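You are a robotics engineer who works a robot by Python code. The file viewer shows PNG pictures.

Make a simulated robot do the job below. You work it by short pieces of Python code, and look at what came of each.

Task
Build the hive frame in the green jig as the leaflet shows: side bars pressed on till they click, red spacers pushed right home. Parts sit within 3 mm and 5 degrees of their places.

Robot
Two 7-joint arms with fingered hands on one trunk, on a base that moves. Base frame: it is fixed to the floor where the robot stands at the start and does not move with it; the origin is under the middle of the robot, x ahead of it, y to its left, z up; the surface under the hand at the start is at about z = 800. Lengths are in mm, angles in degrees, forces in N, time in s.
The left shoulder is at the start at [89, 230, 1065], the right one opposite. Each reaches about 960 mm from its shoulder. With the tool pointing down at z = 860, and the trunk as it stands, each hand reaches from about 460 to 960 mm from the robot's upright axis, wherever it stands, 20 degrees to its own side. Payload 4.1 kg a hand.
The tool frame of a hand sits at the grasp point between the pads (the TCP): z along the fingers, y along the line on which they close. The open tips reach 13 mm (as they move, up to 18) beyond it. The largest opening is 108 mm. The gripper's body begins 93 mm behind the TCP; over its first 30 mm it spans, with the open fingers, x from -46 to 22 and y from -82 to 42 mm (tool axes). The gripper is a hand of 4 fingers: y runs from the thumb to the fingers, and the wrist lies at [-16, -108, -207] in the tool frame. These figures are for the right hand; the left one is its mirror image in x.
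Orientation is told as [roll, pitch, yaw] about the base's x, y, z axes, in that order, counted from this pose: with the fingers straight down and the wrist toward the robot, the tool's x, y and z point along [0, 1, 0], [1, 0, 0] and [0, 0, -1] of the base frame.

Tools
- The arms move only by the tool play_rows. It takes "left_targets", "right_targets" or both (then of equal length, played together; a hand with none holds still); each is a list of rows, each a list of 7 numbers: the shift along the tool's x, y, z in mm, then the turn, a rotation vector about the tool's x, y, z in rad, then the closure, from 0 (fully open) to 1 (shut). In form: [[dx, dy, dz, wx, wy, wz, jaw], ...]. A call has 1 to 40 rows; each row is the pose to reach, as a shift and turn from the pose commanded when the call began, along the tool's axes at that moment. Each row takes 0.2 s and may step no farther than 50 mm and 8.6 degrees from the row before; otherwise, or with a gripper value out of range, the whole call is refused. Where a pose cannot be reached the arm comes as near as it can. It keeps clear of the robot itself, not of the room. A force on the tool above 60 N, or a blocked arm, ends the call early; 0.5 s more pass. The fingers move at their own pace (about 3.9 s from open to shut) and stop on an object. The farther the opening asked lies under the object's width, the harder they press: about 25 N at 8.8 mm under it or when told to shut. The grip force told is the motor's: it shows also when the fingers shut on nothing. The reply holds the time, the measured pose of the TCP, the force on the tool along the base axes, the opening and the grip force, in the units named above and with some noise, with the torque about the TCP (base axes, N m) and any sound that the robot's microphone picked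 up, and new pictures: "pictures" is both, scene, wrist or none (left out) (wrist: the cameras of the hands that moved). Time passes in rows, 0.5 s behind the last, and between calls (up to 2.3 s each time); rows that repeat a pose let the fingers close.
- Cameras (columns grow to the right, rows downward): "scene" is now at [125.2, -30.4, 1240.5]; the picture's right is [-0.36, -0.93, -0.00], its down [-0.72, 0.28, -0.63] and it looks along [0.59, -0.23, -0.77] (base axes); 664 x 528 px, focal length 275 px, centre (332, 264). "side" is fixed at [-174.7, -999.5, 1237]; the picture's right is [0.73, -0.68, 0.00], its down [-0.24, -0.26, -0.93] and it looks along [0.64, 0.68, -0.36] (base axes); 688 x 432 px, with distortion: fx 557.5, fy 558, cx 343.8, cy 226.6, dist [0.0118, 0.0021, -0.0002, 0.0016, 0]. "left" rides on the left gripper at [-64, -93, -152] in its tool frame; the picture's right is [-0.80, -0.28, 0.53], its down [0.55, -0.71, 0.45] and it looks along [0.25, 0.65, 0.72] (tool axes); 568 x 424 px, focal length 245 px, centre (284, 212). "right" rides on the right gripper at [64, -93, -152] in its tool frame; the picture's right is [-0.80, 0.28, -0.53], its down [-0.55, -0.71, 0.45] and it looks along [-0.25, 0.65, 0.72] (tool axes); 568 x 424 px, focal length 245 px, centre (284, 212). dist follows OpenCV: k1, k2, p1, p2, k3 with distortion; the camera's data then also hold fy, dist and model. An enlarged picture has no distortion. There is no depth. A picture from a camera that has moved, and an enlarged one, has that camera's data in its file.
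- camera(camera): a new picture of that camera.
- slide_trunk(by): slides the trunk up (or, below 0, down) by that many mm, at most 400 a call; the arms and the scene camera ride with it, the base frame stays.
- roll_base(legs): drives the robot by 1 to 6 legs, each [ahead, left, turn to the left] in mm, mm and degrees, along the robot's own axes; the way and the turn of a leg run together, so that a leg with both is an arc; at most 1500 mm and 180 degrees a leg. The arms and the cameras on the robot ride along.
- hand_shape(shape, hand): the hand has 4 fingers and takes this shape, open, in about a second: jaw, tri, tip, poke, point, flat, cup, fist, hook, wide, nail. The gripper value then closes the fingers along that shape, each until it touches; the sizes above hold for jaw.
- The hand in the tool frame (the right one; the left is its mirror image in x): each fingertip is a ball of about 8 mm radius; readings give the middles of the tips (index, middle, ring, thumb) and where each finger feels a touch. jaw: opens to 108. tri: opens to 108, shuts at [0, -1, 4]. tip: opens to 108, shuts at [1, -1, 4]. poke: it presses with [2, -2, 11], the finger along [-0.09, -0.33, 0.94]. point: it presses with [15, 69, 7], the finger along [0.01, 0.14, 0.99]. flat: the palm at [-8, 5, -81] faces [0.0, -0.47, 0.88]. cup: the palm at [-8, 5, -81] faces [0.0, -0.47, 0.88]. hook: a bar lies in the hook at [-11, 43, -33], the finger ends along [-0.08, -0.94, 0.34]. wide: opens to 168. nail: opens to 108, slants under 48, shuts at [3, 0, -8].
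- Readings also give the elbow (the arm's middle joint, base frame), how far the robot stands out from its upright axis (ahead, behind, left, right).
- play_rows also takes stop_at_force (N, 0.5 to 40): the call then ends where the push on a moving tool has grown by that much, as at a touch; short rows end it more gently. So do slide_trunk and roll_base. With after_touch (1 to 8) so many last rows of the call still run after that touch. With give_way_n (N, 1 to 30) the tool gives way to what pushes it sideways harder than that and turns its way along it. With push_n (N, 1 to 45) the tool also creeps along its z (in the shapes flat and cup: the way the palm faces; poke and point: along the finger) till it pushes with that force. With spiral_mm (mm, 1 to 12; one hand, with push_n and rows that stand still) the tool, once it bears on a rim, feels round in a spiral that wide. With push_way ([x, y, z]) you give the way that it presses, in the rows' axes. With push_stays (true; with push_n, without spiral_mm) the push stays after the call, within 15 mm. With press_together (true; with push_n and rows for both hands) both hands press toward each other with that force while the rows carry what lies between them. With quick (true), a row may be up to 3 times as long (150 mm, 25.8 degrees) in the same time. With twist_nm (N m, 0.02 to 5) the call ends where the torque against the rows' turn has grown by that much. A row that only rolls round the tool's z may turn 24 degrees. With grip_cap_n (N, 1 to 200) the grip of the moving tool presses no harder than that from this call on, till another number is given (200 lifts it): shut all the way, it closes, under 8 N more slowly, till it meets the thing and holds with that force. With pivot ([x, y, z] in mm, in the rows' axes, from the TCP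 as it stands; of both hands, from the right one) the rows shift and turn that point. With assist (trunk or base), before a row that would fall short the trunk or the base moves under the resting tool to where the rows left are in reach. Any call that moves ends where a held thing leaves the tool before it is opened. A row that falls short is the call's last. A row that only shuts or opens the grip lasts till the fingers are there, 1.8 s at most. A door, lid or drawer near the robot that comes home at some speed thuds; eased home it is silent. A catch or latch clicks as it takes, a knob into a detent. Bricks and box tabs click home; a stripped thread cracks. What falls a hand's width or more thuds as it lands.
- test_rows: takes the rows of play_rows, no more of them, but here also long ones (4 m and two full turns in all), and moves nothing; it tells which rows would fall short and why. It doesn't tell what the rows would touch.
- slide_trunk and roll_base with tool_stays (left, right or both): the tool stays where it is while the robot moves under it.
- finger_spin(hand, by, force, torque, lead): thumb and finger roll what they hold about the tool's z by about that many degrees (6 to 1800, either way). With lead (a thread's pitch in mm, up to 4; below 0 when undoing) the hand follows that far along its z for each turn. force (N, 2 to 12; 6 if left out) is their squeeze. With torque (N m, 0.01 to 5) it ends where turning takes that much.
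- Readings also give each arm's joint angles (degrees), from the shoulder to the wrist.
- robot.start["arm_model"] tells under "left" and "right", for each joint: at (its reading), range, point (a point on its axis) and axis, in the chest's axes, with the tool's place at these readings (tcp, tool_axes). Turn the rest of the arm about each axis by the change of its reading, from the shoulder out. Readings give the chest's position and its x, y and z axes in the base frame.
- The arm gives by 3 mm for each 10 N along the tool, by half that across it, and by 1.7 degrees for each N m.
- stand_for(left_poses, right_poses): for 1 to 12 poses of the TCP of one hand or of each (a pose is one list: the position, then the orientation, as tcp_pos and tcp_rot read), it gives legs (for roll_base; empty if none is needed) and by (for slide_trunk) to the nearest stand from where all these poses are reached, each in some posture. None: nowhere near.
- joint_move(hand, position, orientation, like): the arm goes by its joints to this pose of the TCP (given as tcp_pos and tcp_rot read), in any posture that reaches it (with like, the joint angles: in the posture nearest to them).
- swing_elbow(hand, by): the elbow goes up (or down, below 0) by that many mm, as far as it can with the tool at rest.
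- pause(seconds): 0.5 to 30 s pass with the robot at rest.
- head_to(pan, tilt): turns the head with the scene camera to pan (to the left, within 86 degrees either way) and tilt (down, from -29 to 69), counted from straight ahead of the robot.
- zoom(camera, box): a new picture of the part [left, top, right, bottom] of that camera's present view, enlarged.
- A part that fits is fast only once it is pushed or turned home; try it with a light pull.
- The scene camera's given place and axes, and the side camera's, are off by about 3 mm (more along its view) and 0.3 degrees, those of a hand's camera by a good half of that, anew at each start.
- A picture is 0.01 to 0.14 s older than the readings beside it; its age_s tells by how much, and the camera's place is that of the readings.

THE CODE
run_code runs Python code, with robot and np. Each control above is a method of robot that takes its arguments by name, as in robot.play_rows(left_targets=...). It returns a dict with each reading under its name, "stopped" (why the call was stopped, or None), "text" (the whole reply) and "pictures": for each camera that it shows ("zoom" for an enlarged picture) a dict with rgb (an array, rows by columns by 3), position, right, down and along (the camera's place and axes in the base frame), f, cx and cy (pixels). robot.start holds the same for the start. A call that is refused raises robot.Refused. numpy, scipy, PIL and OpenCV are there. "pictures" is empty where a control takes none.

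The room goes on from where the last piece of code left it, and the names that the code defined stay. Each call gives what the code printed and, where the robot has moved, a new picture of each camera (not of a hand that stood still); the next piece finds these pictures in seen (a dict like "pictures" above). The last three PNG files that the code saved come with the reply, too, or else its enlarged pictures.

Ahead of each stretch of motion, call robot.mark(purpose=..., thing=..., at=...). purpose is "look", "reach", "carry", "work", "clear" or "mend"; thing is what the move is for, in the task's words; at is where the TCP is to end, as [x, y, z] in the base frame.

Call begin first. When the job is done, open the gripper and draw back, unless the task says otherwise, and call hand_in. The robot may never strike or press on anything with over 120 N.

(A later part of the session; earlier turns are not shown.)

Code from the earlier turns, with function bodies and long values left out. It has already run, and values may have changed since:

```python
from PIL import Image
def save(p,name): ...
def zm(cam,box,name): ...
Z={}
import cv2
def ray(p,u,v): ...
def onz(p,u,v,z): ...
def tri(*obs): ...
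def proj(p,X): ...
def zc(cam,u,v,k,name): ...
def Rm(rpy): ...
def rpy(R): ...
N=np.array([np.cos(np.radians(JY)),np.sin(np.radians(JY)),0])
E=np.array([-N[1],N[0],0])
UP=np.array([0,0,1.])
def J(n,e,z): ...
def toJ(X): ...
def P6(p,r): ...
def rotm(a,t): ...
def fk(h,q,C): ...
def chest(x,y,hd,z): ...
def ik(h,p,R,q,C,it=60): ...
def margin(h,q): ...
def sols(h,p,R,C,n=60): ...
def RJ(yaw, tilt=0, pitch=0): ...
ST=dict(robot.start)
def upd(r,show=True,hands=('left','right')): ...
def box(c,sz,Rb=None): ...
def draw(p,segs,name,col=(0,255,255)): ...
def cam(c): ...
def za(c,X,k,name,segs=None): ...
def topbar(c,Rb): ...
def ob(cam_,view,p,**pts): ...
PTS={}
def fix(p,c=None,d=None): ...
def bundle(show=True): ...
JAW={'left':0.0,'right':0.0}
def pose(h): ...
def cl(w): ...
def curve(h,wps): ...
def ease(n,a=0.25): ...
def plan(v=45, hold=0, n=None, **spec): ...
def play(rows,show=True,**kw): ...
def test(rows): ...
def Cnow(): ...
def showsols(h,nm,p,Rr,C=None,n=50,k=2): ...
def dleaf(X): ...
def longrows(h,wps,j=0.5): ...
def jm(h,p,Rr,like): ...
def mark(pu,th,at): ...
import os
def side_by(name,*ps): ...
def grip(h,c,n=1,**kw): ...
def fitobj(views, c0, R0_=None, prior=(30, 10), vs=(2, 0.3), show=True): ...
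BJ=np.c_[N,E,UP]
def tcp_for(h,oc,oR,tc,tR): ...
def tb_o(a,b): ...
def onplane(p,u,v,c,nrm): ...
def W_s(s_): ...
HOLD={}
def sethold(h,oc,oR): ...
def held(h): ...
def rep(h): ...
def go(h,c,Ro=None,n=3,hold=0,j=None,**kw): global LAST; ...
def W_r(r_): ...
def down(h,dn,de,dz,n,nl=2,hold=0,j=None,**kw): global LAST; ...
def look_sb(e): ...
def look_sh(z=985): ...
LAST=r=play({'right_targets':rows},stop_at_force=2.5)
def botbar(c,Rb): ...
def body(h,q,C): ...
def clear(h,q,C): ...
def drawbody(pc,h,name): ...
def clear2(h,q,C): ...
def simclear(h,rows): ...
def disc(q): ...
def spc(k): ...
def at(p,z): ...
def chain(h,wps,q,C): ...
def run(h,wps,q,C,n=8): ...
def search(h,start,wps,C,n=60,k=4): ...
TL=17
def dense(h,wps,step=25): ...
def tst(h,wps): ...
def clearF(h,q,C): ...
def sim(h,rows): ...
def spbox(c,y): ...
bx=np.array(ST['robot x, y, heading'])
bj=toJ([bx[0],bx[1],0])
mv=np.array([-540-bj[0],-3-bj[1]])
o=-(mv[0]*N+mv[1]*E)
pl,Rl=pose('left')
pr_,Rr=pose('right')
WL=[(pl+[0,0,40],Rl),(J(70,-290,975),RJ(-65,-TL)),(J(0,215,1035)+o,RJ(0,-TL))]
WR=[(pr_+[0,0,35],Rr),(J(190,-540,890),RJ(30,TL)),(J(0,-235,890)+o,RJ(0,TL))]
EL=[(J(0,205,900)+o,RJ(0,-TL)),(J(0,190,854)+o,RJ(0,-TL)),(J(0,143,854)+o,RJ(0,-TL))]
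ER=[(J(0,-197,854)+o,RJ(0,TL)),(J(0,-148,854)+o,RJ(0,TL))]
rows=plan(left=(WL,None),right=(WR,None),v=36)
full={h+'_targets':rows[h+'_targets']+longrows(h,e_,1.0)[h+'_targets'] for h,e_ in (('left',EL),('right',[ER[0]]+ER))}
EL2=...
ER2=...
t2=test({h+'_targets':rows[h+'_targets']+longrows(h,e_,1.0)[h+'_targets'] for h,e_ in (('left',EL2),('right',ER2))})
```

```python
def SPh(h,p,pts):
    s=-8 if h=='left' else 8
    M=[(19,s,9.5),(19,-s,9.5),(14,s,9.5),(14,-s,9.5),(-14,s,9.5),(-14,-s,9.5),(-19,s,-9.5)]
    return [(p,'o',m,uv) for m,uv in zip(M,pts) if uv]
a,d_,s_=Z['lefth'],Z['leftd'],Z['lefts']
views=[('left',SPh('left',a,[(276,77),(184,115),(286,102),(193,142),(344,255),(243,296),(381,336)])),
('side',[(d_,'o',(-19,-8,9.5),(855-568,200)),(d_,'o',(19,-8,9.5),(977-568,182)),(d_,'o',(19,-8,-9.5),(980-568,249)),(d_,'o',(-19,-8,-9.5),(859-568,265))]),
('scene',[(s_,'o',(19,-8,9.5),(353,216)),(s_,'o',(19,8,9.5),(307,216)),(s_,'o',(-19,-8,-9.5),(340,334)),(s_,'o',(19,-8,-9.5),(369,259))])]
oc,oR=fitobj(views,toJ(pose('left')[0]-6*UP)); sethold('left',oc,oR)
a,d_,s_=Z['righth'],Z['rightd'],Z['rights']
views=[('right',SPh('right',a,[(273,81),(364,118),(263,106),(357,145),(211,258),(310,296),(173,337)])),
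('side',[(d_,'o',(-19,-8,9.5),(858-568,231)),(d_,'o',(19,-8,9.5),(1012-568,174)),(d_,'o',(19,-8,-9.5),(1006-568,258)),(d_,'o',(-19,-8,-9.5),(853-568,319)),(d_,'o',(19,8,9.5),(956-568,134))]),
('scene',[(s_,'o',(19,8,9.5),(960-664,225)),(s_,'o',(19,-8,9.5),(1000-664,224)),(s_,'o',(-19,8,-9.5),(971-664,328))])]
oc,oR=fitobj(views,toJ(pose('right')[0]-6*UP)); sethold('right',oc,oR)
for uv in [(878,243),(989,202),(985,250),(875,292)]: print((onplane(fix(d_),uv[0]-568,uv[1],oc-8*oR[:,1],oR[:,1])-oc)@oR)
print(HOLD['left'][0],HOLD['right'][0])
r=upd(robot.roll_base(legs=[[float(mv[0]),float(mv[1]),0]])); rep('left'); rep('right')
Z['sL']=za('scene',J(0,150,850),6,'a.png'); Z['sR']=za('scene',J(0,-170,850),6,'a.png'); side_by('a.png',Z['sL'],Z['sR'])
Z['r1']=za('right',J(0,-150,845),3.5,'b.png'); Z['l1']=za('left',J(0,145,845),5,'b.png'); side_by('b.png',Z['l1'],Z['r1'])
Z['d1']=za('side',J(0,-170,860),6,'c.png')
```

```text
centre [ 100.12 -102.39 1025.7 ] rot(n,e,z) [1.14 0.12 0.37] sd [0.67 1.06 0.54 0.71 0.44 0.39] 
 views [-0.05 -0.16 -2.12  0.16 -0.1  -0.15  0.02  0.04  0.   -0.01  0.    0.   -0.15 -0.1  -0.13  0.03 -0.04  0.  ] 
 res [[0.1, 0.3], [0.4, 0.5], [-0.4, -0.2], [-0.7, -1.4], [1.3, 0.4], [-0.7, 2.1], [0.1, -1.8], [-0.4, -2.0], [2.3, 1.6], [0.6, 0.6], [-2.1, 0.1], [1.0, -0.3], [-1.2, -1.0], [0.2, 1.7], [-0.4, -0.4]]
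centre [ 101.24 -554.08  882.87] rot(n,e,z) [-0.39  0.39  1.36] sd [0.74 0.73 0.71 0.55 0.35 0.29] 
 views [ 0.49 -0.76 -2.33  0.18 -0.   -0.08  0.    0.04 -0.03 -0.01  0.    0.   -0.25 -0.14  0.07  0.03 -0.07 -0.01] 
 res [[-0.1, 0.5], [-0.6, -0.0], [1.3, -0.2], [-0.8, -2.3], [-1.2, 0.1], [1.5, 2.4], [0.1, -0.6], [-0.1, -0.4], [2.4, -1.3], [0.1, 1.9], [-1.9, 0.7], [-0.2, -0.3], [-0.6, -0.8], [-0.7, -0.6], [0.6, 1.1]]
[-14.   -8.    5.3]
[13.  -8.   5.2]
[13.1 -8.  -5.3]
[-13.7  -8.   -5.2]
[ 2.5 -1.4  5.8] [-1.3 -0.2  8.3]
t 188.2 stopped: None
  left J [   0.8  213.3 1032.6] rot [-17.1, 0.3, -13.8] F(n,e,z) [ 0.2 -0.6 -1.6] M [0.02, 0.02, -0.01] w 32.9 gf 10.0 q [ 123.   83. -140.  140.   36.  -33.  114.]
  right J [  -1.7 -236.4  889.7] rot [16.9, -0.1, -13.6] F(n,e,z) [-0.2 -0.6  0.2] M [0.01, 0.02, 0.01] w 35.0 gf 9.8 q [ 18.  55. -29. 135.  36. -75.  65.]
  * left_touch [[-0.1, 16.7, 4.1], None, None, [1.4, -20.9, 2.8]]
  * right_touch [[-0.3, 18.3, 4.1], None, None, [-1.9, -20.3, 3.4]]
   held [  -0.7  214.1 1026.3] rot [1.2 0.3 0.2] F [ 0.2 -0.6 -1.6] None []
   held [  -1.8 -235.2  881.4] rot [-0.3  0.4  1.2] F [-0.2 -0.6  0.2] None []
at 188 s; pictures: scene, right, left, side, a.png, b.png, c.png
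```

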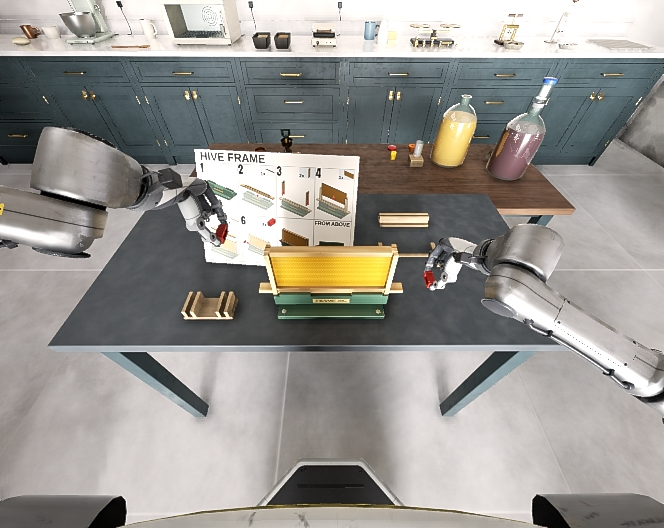

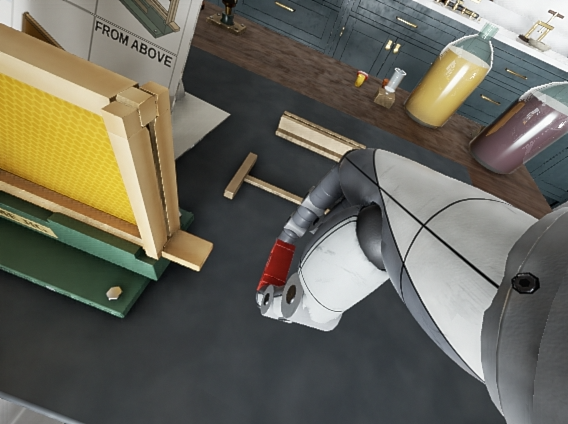

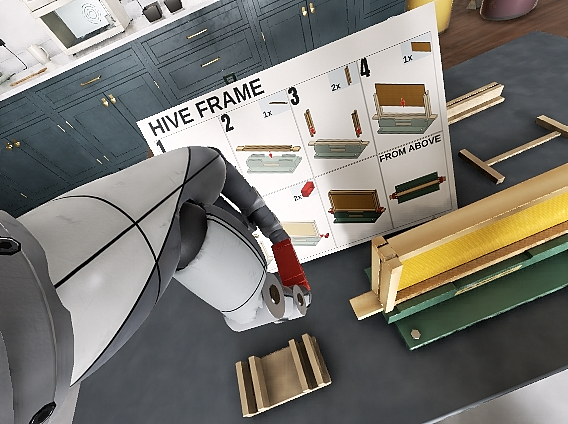

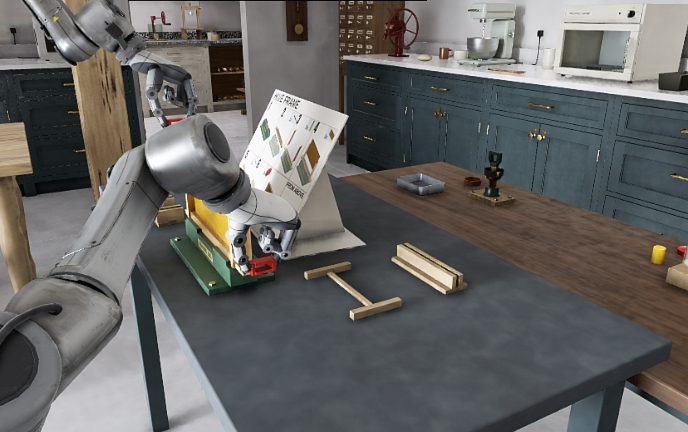

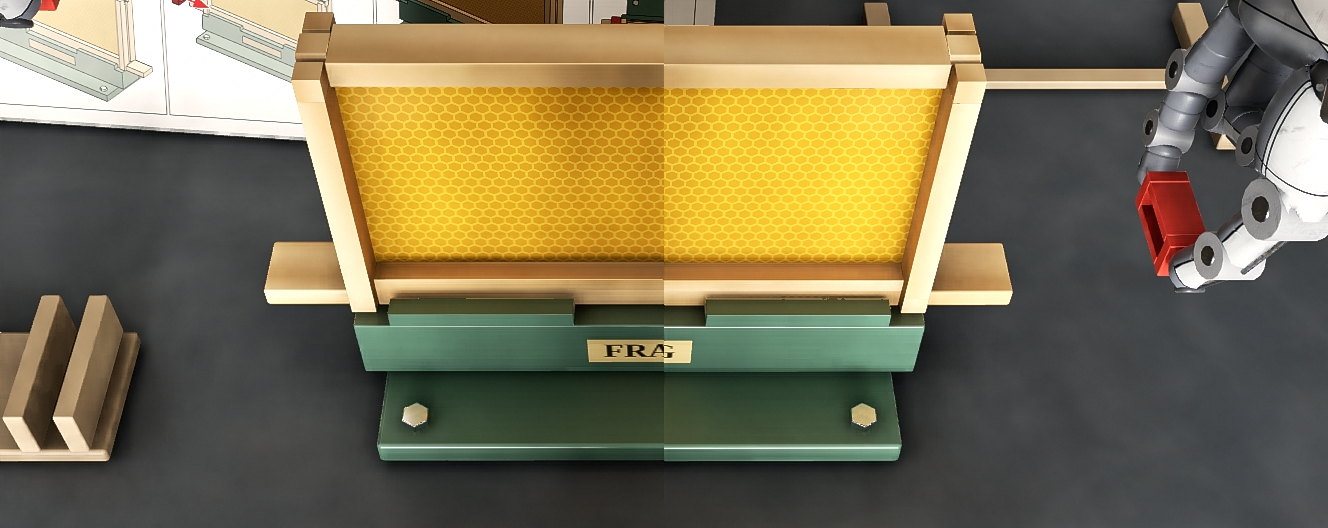

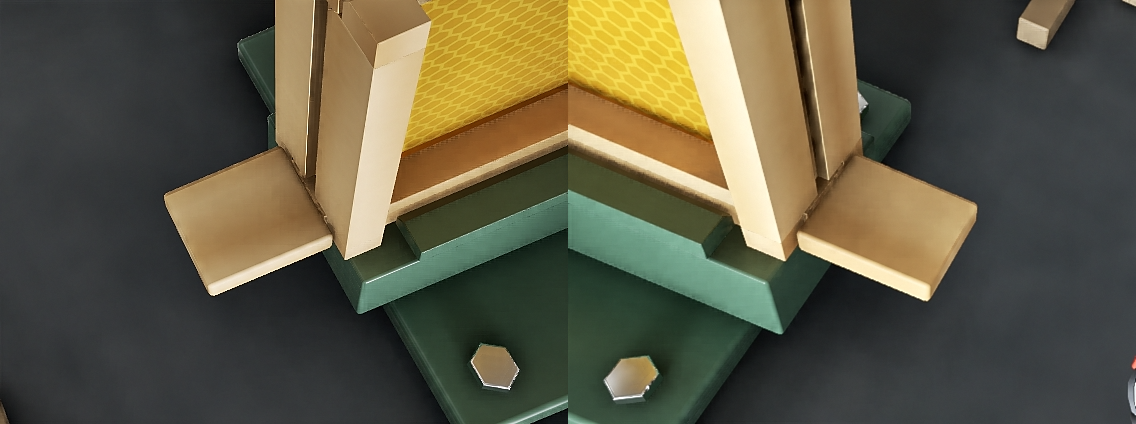

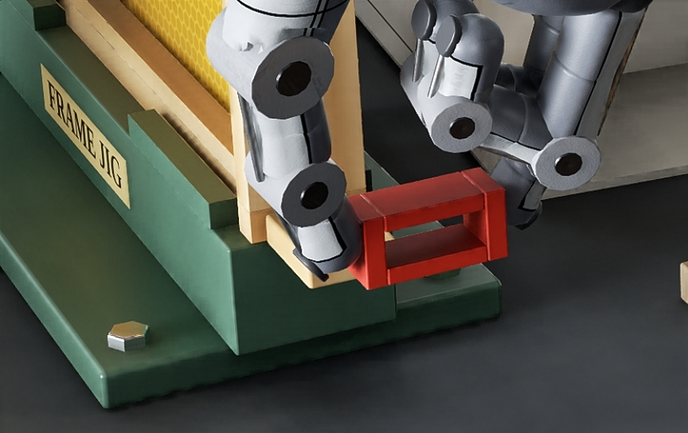

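```python
LZ=848.7; LN=-0.3; FE=-2.6
wl=tcp_for('left',*held('left'),J(LN,FE+188,LZ),BJ); wr=tcp_for('right',*held('right'),J(LN,FE-188,LZ),BJ)
rows=plan(left=([(wl[0]+18*E+25*UP,wl[1]),(wl[0]+6*E,wl[1]),wl],None),right=([(wr[0]-14*E,wr[1]),wr],None),v=20)
t=test(rows); sim('left',rows); sim('right',rows)
def look_sp():
    Z['sL']=za('scene',J(0,160,850),6,'a.png'); Z['sR']=za('scene',J(0,-165,850),6,'a.png'); side_by('a.png',Z['sL'],Z['sR'])
    Z['r1']=za('right',J(0,-168,848),4,'b.png'); Z['l1']=za('left',J(0,163,848),4,'b.png'); side_by('b.png',Z['l1'],Z['r1'])
    Z['d1']=za('side',J(0,-170,860),6,'c.png')
if 'short' not in t['text']:
    r=play(rows); rep('left'); rep('right'); look_sp()
```

```text
12 rows: every row is in reach
left fingertips at the last pose, as now bent (base frame): [[378.0, 44.0, 851.0], [361.0, 79.0, 913.0], [364.0, 98.0, 914.0], [331.0, 58.0, 851.0]]
right fingertips at the last pose, as now bent (base frame): [[291.0, -321.0, 854.0], [259.0, -343.0, 916.0], [252.0, -361.0, 918.0], [243.0, -311.0, 854.0]]
left leaf,frame [136  33] [136, 33] [  85.   69. -126.  128.    1.  -40.  137.] [-197.5  520.  1250.4]
right leaf,frame [172  34] [172, 34] [ 19.  48. -35. 133.  26. -77.  68.] [-332.9 -500.5  939.1]
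t 191.1 stopped: None
  left J [  1.9 186.5 854.9] rot [-18.3, -0.2, -13.7] F(n,e,z) [ 0.1  0.2 -0.6] M [0.0, 0.02, -0.02] w 33.6 gf 10.1 q [  80.   71. -119.  129.    4.  -42.  130.]
  right J [  -0.1 -192.2  858.4] rot [17.3, -0.3, -14.6] F(n,e,z) [0.3 0.3 0.3] M [0.0, 0.0, -0.01] w 35.1 gf 10.7 q [ 19.  48. -35. 133.  26. -77.  68.]
  * left_touch [[0.0, 17.2, 4.2], None, None, [1.5, -20.5, 3.4]]
  * right_touch [[0.4, 17.2, 3.3], None, None, [-1.9, -20.2, 3.1]]
  * left joints allow a turn about the tool's z of [360.0, -80.0]
  * right joints allow a turn about the tool's z of [90.0, -250.0]
   held [  0.5 187.  848.6] rot [ 0.  -0.2  0.3] F [ 0.1  0.2 -0.6] None []
   held [  -0.2 -191.   850.1] rot [0.1 0.2 0.2] F [0.3 0.3 0.3] None []
at 191 s; pictures: scene, right, left, side, a.png, b.png, c.png
```

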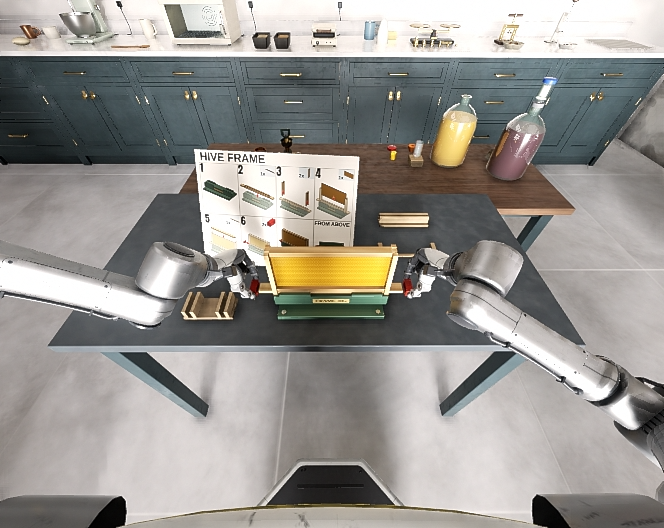

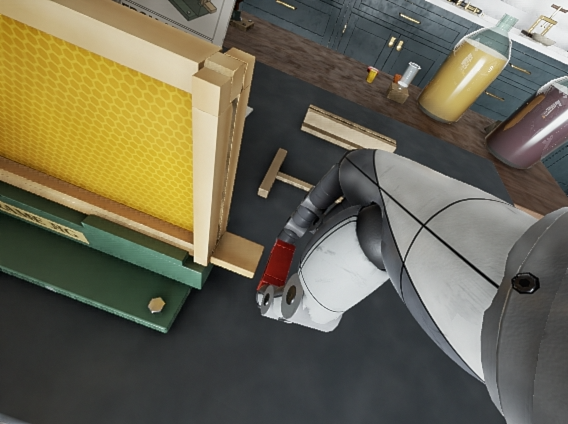

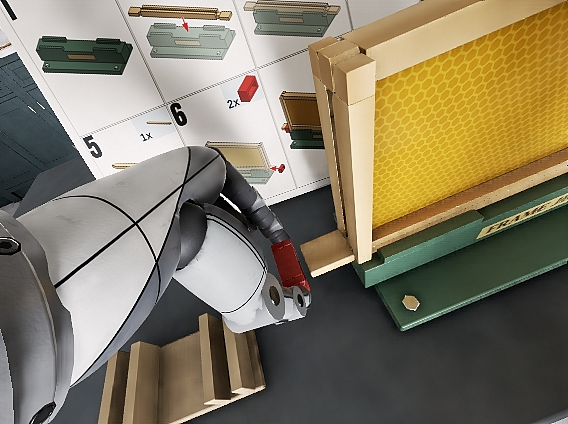

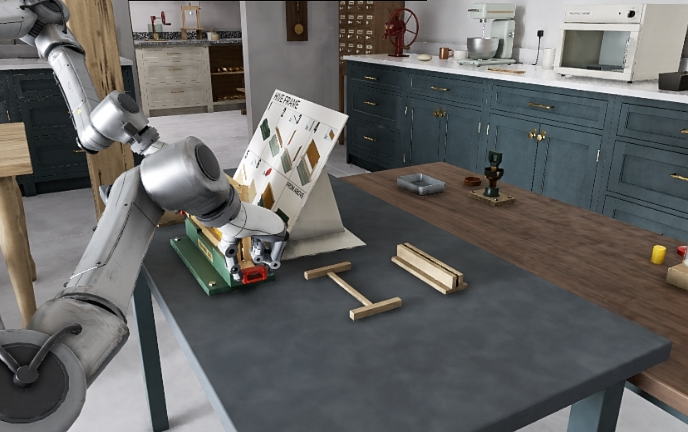

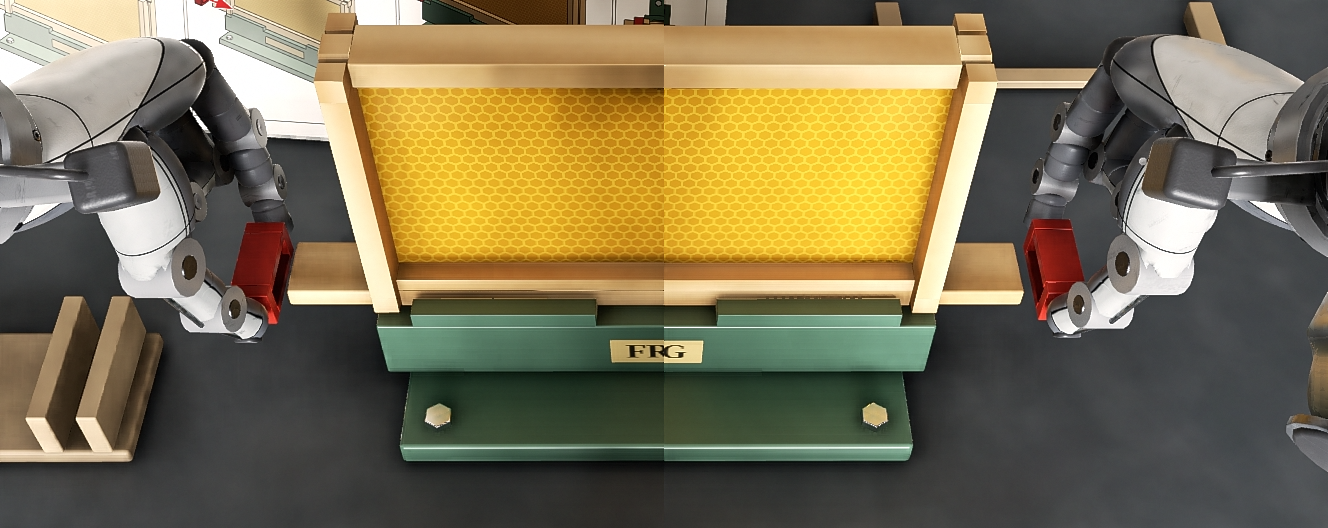

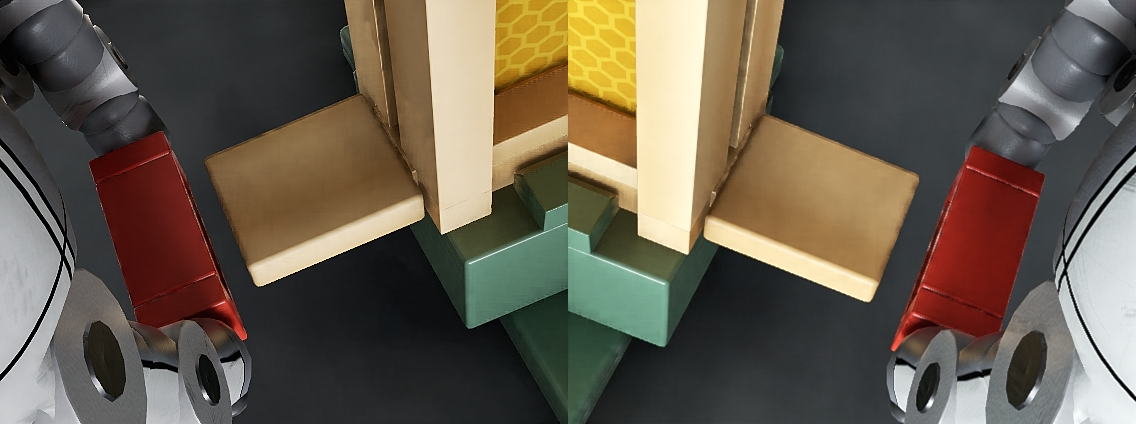

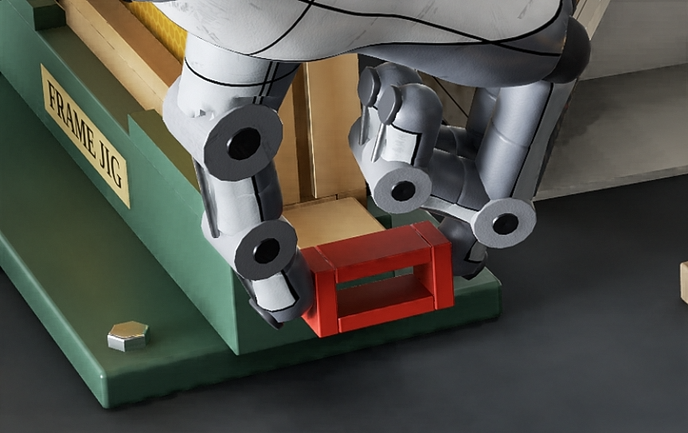

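```python
Z['r2']=zc('right',222,75,5,'a.png'); Z['l2']=zc('left',343,65,5,'a.png'); side_by('a.png',Z['l2'],Z['r2'])
Z['r3']=zc('right',256,265,6,'b.png'); Z['l3']=zc('left',310,265,6,'b.png')
def up2(name,*ps,k=2): 
    im=np.hstack([p for p in ps]); Image.fromarray(im).resize((im.shape[1]*k,im.shape[0]*k),Image.BICUBIC).save(name)
side_by('b.png',Z['l3'],Z['r3'])
up2('c.png',Z['sL']['rgb'][200:350,220:400],Z['sR']['rgb'][200:350,250:430],k=4)
Z['r4']=zc('right',175,290,6,'d.png'); Z['l4']=zc('left',390,290,6,'d.png'); os.remove('d.png')
def blob(p,u,v,r=60,th=120):
    im=p['rgb'].astype(float); m=(im[...,0]>th); yy,xx=np.mgrid[:im.shape[0],:im.shape[1]]; m&=((xx-u)**2+(yy-v)**2<r*r)
    m=cv2.morphologyEx(m.astype(np.uint8),cv2.MORPH_OPEN,np.ones((7,7)))>0
    return xx[m].mean(),yy[m].mean(),m.sum()
for p,c,k in ((Z['r4'],'right','bNR'),(Z['l4'],'left','bNL')):
    u,v=proj(fix(p,c),PTS[k])[0]; print(u,v,blob(p,u,v,75,95))
```

```text
174.14874940933635 289.50119373892386 (np.float64(170.69011532125205), np.float64(302.25238879736406), np.int64(6070))
422.0293923836324 301.4018411404808 (np.float64(409.3242354488655), np.float64(288.8119039789543), np.int64(6082))
at 191 s; pictures: a.png, b.png, c.png
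```

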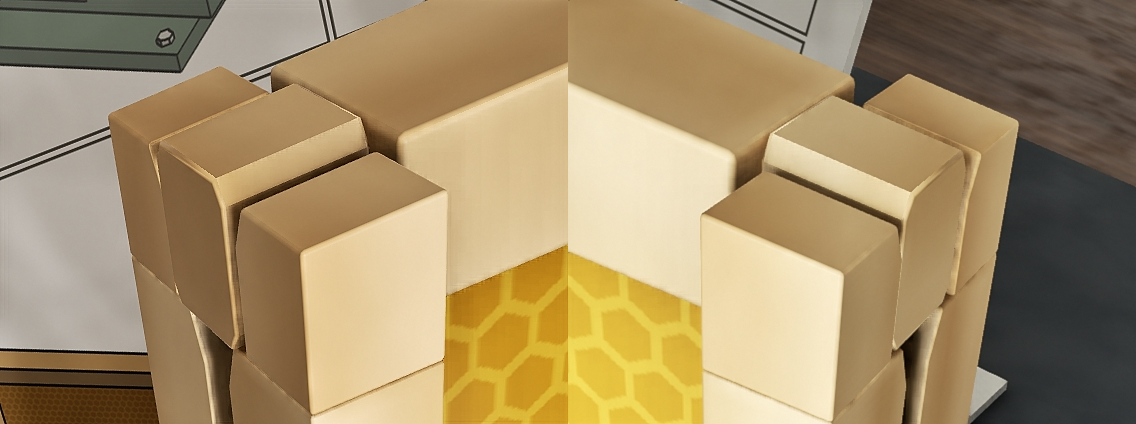

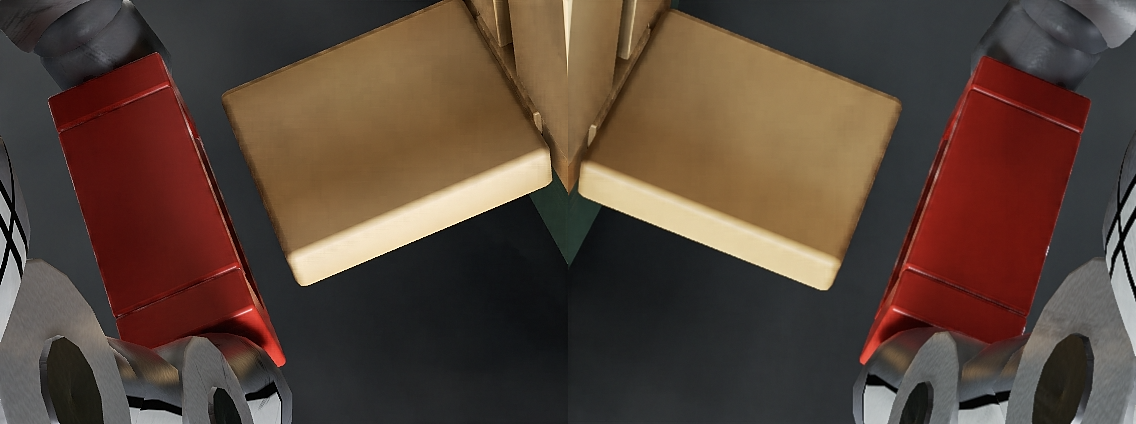

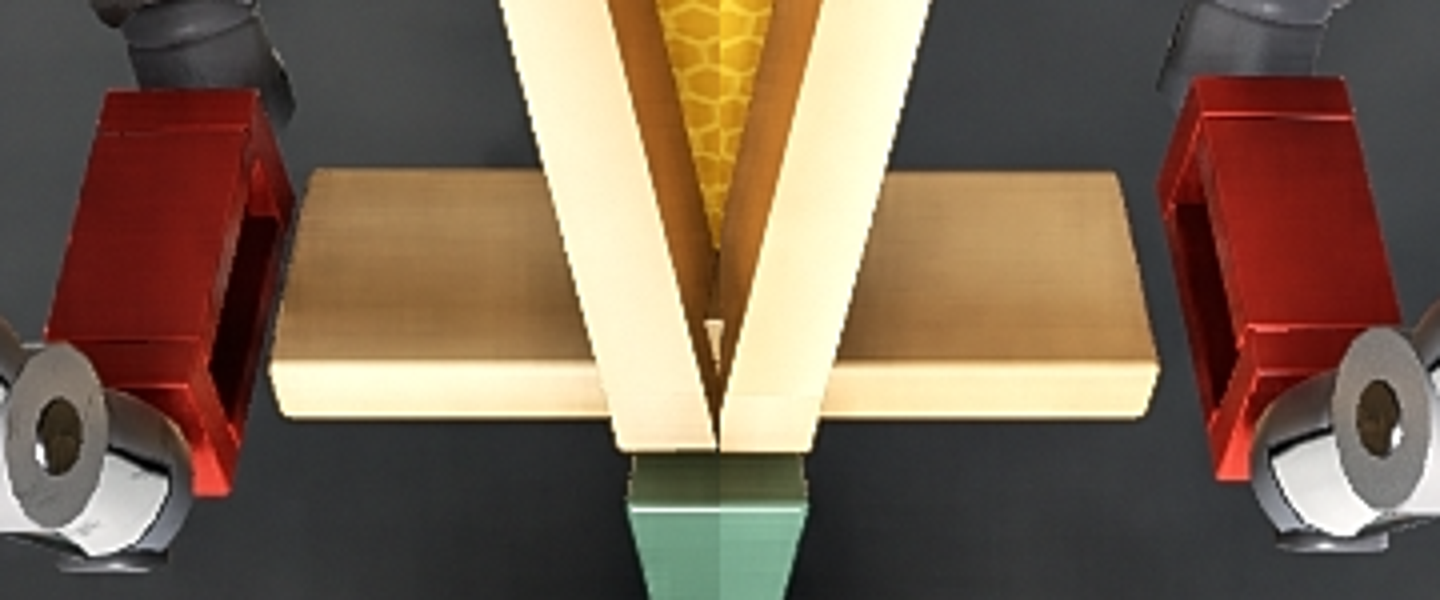

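```python
def cL(x,y): return (220+x/4-.375,200+y/4-.375)
def cR(x,y): return (250+(x-720)/4-.375,200+y/4-.375)
def lugpts(p,pts): return [(p,'o',m,uv) for m,uv in zip([(12.4,0,4.4),(-12.4,0,4.4),(-12.4,0,-4.4)],pts)]
def SPs(h,p,pts):
    s=-7.9 if h=='left' else 7.9
    M=[(18.8,s,9.4),(18.8,-s,9.4),(13.5,s,9.4),(13.5,-s,9.4),(-13.5,s,9.4),(-13.5,-s,9.4),(-18.8,s,-9.4),(18.8,s,-9.4)]
    return [(p,'o',m,uv) for m,uv in zip(M,pts) if uv]
g=Z; R_=lambda l:[(u-568,v) for u,v in l]
WLh=[(g['l2'],'w','LT1',(301,252)),(g['l2'],'w','LT2',(448,188)),(g['l2'],'w','LT3',(108,114)),(g['l4'],'w','bNL',(409,286)),(g['l1'],'w','kNL',(465,263))]
WRh=[(g['r2'],'w','RT1',(277,272)),(g['r2'],'w','RT2',(132,213)),(g['r2'],'w','RT3',(451,121)),(g['r4'],'w','bNR',(171,299)),(g['r1'],'w','kNR',(671-568,283))]
WLs=[(g['sL'],'w','LT1',(315,81)),(g['sL'],'w','bNL',(438,414)),(g['sL'],'w','kNL',cL(627,509))]
WRs=[(g['sR'],'w','RT1',(997-664,82)),(g['sR'],'w','bNR',(875-664,414)),(g['sR'],'w','kNR',cR(808,509))]
Wd=[(g['d1'],'w','bNR',(127,331)),(g['d1'],'w','kNR',(230,250))]
print('lugs')
LUGL=fitobj([('left',WLh+lugpts(g['l3'],[(220,94),(286,258),(300,288)])),('scene',WLs+lugpts(g['sL'],[cL(312,170),cL(270,362),cL(284,418)]))],np.array([LN,172,LZ]),prior=(3,3,3,.1,.2,.1),vs=(3,.5))[0]
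LUGR=fitobj([('right',WRh+lugpts(g['r3'],R_([(903,101),(842,262),(828,292)]))),('scene',WRs+lugpts(g['sR'],[cR(1117,173),cR(1160,363),cR(1147,418)]))],np.array([LN,-177,LZ]),prior=(3,3,3,.1,.2,.1),vs=(3,.5))[0]
print('spacers')
HL=[(160,52),(48,98),(170,84),(58,132),(240,266),(117,318),(286,366)]; HR=R_([(983,55),(1091,99),(972,86),(1083,133),(907,267),(1028,314),(861,365)])
vL=[('left',WLh+SPs('left',g['l3'],HL)),('scene',WLs+SPs('left',g['sL'],[cL(*x) for x in [(256,90),(106,90),(249,130),(99,130),(198,339),(47,339),(228,494),(293,205)]]))]
ocl,oRl=fitobj(vL,np.array([0,186,LZ]),vs=(3,.5))
vR=[('right',WRh+SPs('right',g['r3'],HR)),('scene',WRs+SPs('right',g['sR'],[cR(*x) for x in [(1196,76),(1344,76),(1200,116),(1353,116),(1242,326),(1398,326),(1218,480),(1157,190)]]))]
fitobj(vR,np.array([0,-191,LZ]),vs=(3,.5))
d_=g['d1']
ocr,oRr=fitobj(vR+[('side',Wd+[(d_,'o',(18.8,-7.9,9.4),(451,243)),(d_,'o',(18.8,-7.9,-9.4),(454,306)),(d_,'o',(-18.8,-7.9,-9.4),(321,337)),(d_,'o',(-18.8,-7.9,9.4),(316,270)),(d_,'o',(18.8,7.9,9.4),(427,221))])],np.array([0,-191,LZ]),vs=(3,.5))
```

```text
lugs
centre [ -0.69 172.46 848.99] rot(n,e,z) [ 0.    0.01 -0.03] sd [0.53 0.17 0.95 0.1  0.2  0.1 ] 
 views [ 0.82  1.89 -0.78  0.19  0.16  0.17 -0.04 -0.03 -0.04  0.01  0.   -0.01] 
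 res [[0.6, -0.5], [-1.1, 1.7], [0.4, -1.6], [0.5, 0.2], [-0.5, -0.1], [-1.1, 1.0], [1.3, -0.0], [-0.1, -0.8], [-0.8, 0.2], [0.4, 1.0], [0.6, -0.6], [-0.3, -0.2], [-0.3, 0.4], [0.4, -0.8]]
centre [  -0.87 -177.28  848.94] rot(n,e,z) [0.   0.05 0.01] sd [0.54 0.18 0.98 0.1  0.2  0.1 ] 
 views [ 0.18 -0.51  0.16  0.05  0.09  0.28  0.1  -0.1  -0.08  0.01  0.02  0.02] 
 res [[-0.7, -1.1], [0.2, 1.1], [1.0, 0.1], [0.8, 0.7], [-2.4, -0.5], [0.4, -0.3], [-1.1, 0.8], [0.6, -1.1], [0.9, -0.7], [-0.9, 0.2], [-0.5, -0.8], [0.7, 0.1], [0.4, 1.1], [-0.6, 0.1]]
spacers
centre [ -0.92 185.58 849.49] rot(n,e,z) [-0.13  0.31 -0.52] sd [0.4  0.17 0.59 0.56 0.49 0.3 ] 
 views [ 0.79  1.92 -0.81  0.2   0.16  0.19 -0.02 -0.02 -0.04  0.01  0.01 -0.  ] 
 res [[0.7, -0.5], [-1.1, 1.7], [0.4, -1.4], [0.7, -0.0], [-0.4, -0.2], [-1.0, 0.5], [-0.3, 0.8], [1.2, 0.3], [-0.2, -0.7], [0.9, -0.0], [-1.3, -0.3], [0.4, -0.2], [-1.2, 0.1], [0.0, 1.0], [0.2, -0.6], [1.0, -0.1], [0.3, -0.3], [0.4, -0.0], [-0.5, -0.2], [0.5, 0.6], [-1.1, 0.3], [-0.0, 0.0], [0.5, -0.9]]
centre [  -0.64 -192.44  851.21] rot(n,e,z) [-0.15  0.5  -0.5 ] sd [0.44 0.19 0.64 0.58 0.52 0.31] 
 views [ 0.33 -0.55  0.3   0.08  0.    0.21  0.12 -0.07 -0.11  0.    0.03  0.02] 
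 res [[-0.9, -1.0], [-0.0, 1.0], [1.8, 0.2], [0.8, 0.8], [-2.3, -0.1], [-0.3, 0.3], [1.2, 0.5], [-0.7, 0.6], [-0.2, -1.4], [-1.1, -1.1], [0.9, 0.9], [0.1, -1.0], [0.5, -1.2], [-1.2, -0.3], [-0.9, -1.4], [-1.1, 0.3], [0.0, 0.5], [0.1, 0.3], [0.2, 0.5], [1.1, 0.4], [1.5, 0.5], [0.1, 0.2], [-0.1, -0.1]]
centre [  -0.42 -192.38  851.2 ] rot(n,e,z) [-0.21  0.42 -0.29] sd [0.22 0.18 0.26 0.54 0.35 0.28] 
 views [ 0.56 -0.51  0.41  0.14 -0.1   0.1   0.12 -0.09 -0.1   0.01  0.02  0.02 -0.02  0.03 -0.   -0.   -0.    0.  ] 
 res [[-1.1, -1.1], [-0.2, 0.8], [2.7, 0.7], [0.5, 0.7], [-2.4, 0.2], [-0.4, 0.2], [1.2, 0.2], [-0.8, 0.6], [-0.2, -1.6], [-1.0, -1.0], [1.1, 0.9], [0.4, -0.9], [0.8, -0.9], [-1.0, -0.1], [-0.7, -1.1], [-1.3, 0.3], [-0.2, 0.3], [-0.1, 0.3], [-0.0, 0.3], [1.2, 0.4], [1.6, 0.4], [0.3, 0.1], [-0.2, -0.2], [1.0, -2.4], [0.3, 0.9], [-0.3, -0.6], [-0.2, 0.7], [-1.8, -0.1], [-0.9, 1.6], [1.7, -0.2]]
at 191 s; pictures: none, as the robot has not moved
```

```python
sethold('left',ocl,BJ); sethold('right',ocr,BJ)
def both(dl,dr,n,hold=0,**kw):
    global LAST
    rows={}
    for h,d in (('left',dl),('right',dr)):
        if d is None: continue
        Rr=pose(h)[1]; v=(BJ@np.array(d,float))@Rr
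        rows[h+'_targets']=[list(v*(i+1)/n)+[0,0,0,JAW[h]] for i in range(n)]; rows[h+'_targets']+=[rows[h+'_targets'][-1]]*hold
    LAST=play(rows,show=False,**kw); rep('left'); rep('right'); return LAST
mark('work','red spacer',J(0,-151,856))
dl=toJ(LUGL+9.9*E)-toJ(ocl); dr=toJ(LUGR-9.9*E)-toJ(ocr); print(dl,dr)
r=both(dl,dr,3)
def look_sp():
    Z['sL']=za('scene',J(0,160,850),6,'a.png'); Z['sR']=za('scene',J(0,-165,850),6,'a.png')
    up2('a.png',Z['sL']['rgb'][200:350,220:400],Z['sR']['rgb'][200:350,250:430],k=4)
    Z['r3']=zc('right',256,265,6,'b.png'); Z['l3']=zc('left',310,265,6,'b.png'); side_by('b.png',Z['l3'],Z['r3'])
    Z['d1']=za('side',J(0,-170,860),6,'c.png')
look_sp()
```

```text
[ 0.2 -3.2 -0.5] [-0.5  5.2 -2.3]
   held [ -1.6 181.9 849.4] rot [-0.  0. -0.] F [-0.3 -1.1 -0.2] None []
   held [  -0.9 -185.4  848.1] rot [ 0. -0.  0.] F [ 0.5 -0.3  0.8] None []
at 192 s; pictures: scene, right, left, side, a.png, b.png, c.png
```

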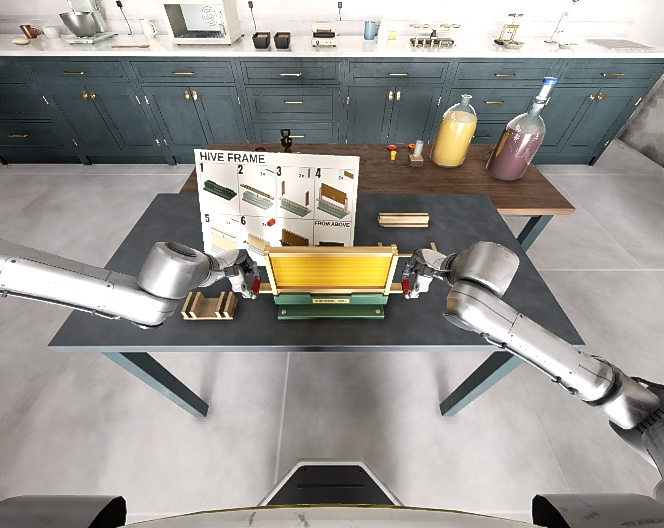

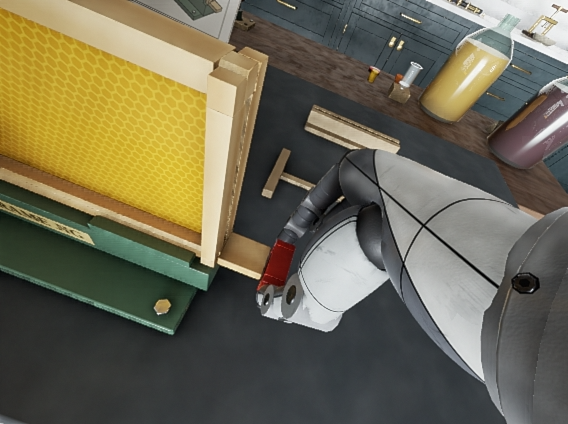

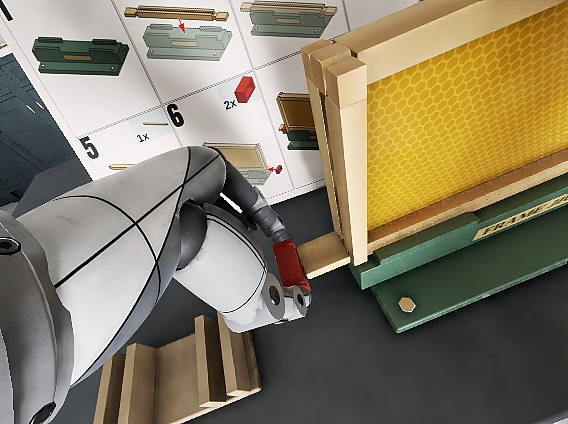

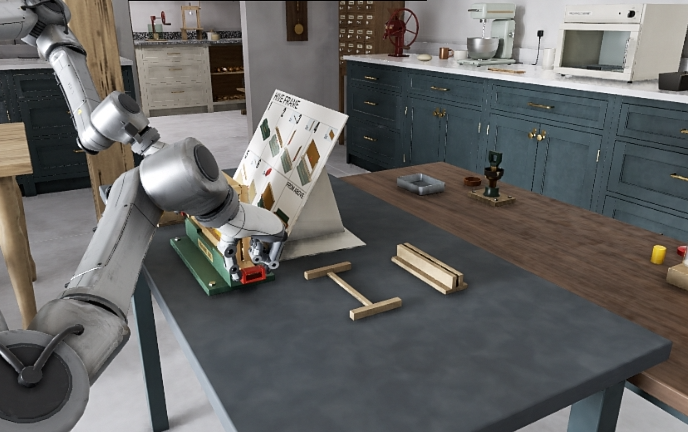

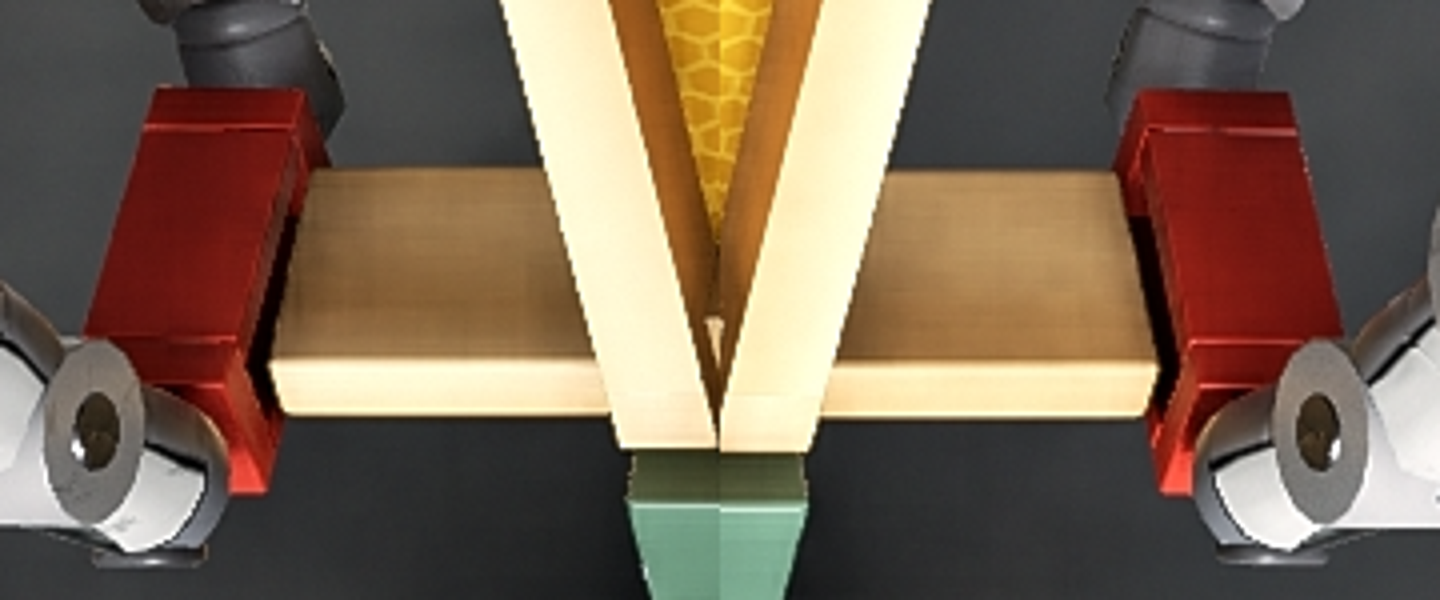

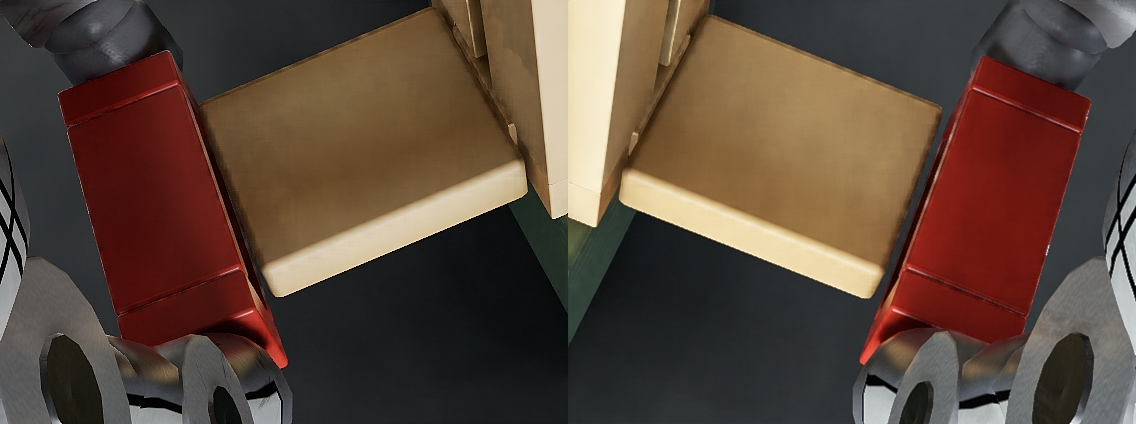

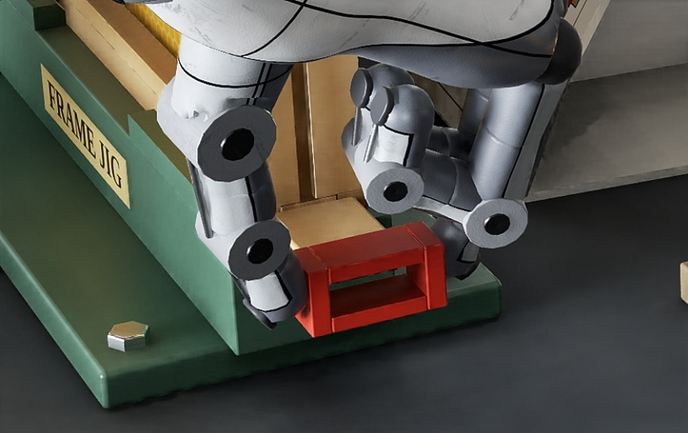

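```python
print(HOLD)
look_sp()
```

```text
{'left': (array([ 0.9, -2.8,  5.4]), array([[ 0. ,  0.9, -0.3],
       [ 1. , -0. ,  0. ],
       [ 0. , -0.3, -0.9]])), 'right': (array([-2.3, -0.4,  6.8]), array([[ 0. ,  1. ,  0.3],
       [ 1. , -0. ,  0. ],
       [ 0. ,  0.3, -1. ]]))}
at 192 s; pictures: a.png, b.png, c.png
```

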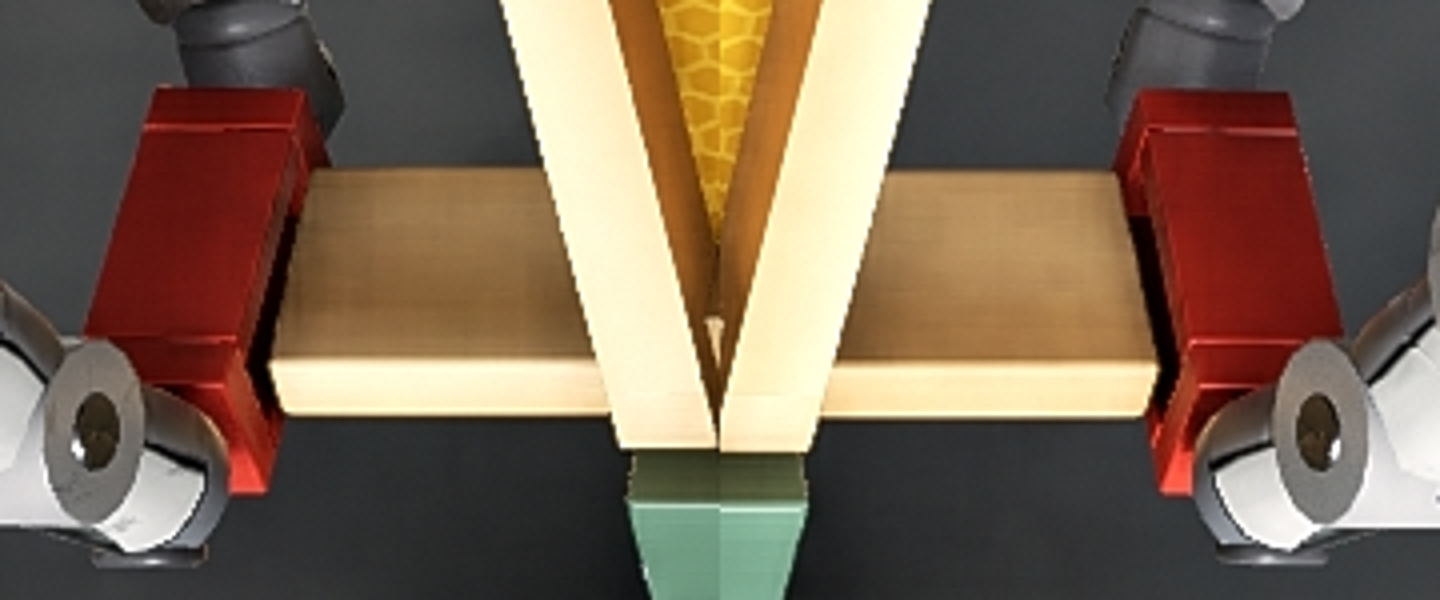

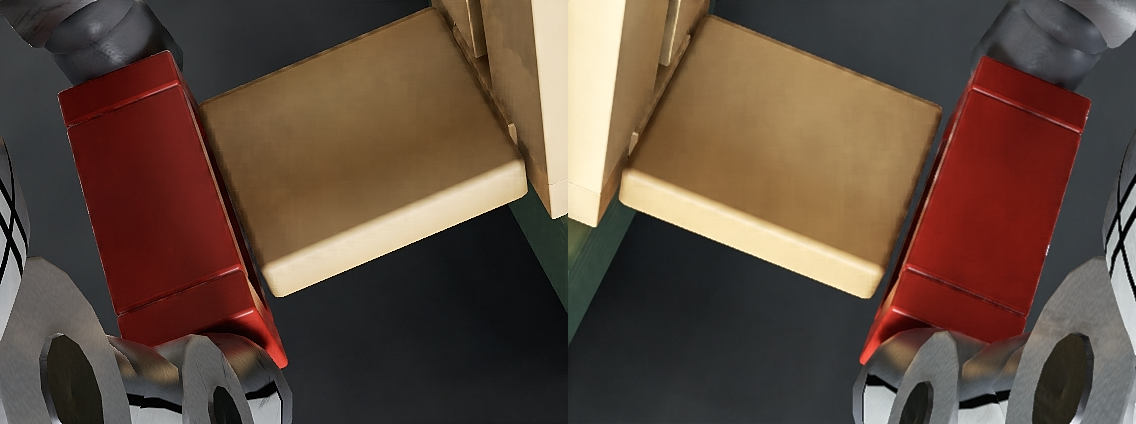

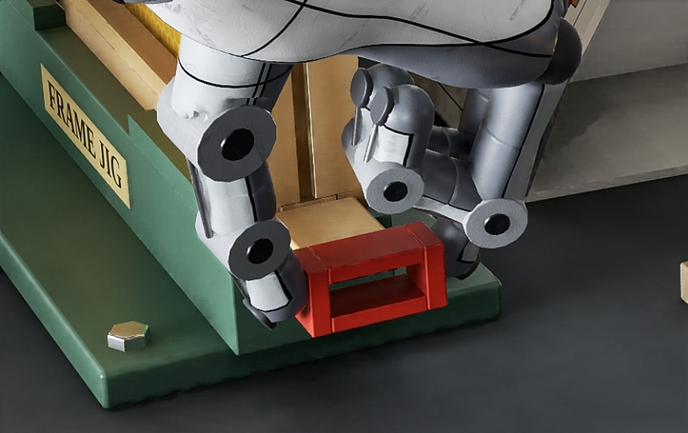

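```python
mark('work','red spacer',pose('right')[0]+BJ@np.array([0,36,0]))
r=both((0,-8,0),(0,8,0),8,stop_at_force=4)
look_sp()
```

```text
held [ -0.3 174.  848.3] rot [-0.  0. -0.] F [0.1 0.6 0.4] None []
   held [   0.1 -177.3  848.5] rot [ 0.1 -0.   0. ] F [-0.1 -0.1 -0.1] None []
at 194 s; pictures: scene, right, left, side, a.png, b.png, c.png
```

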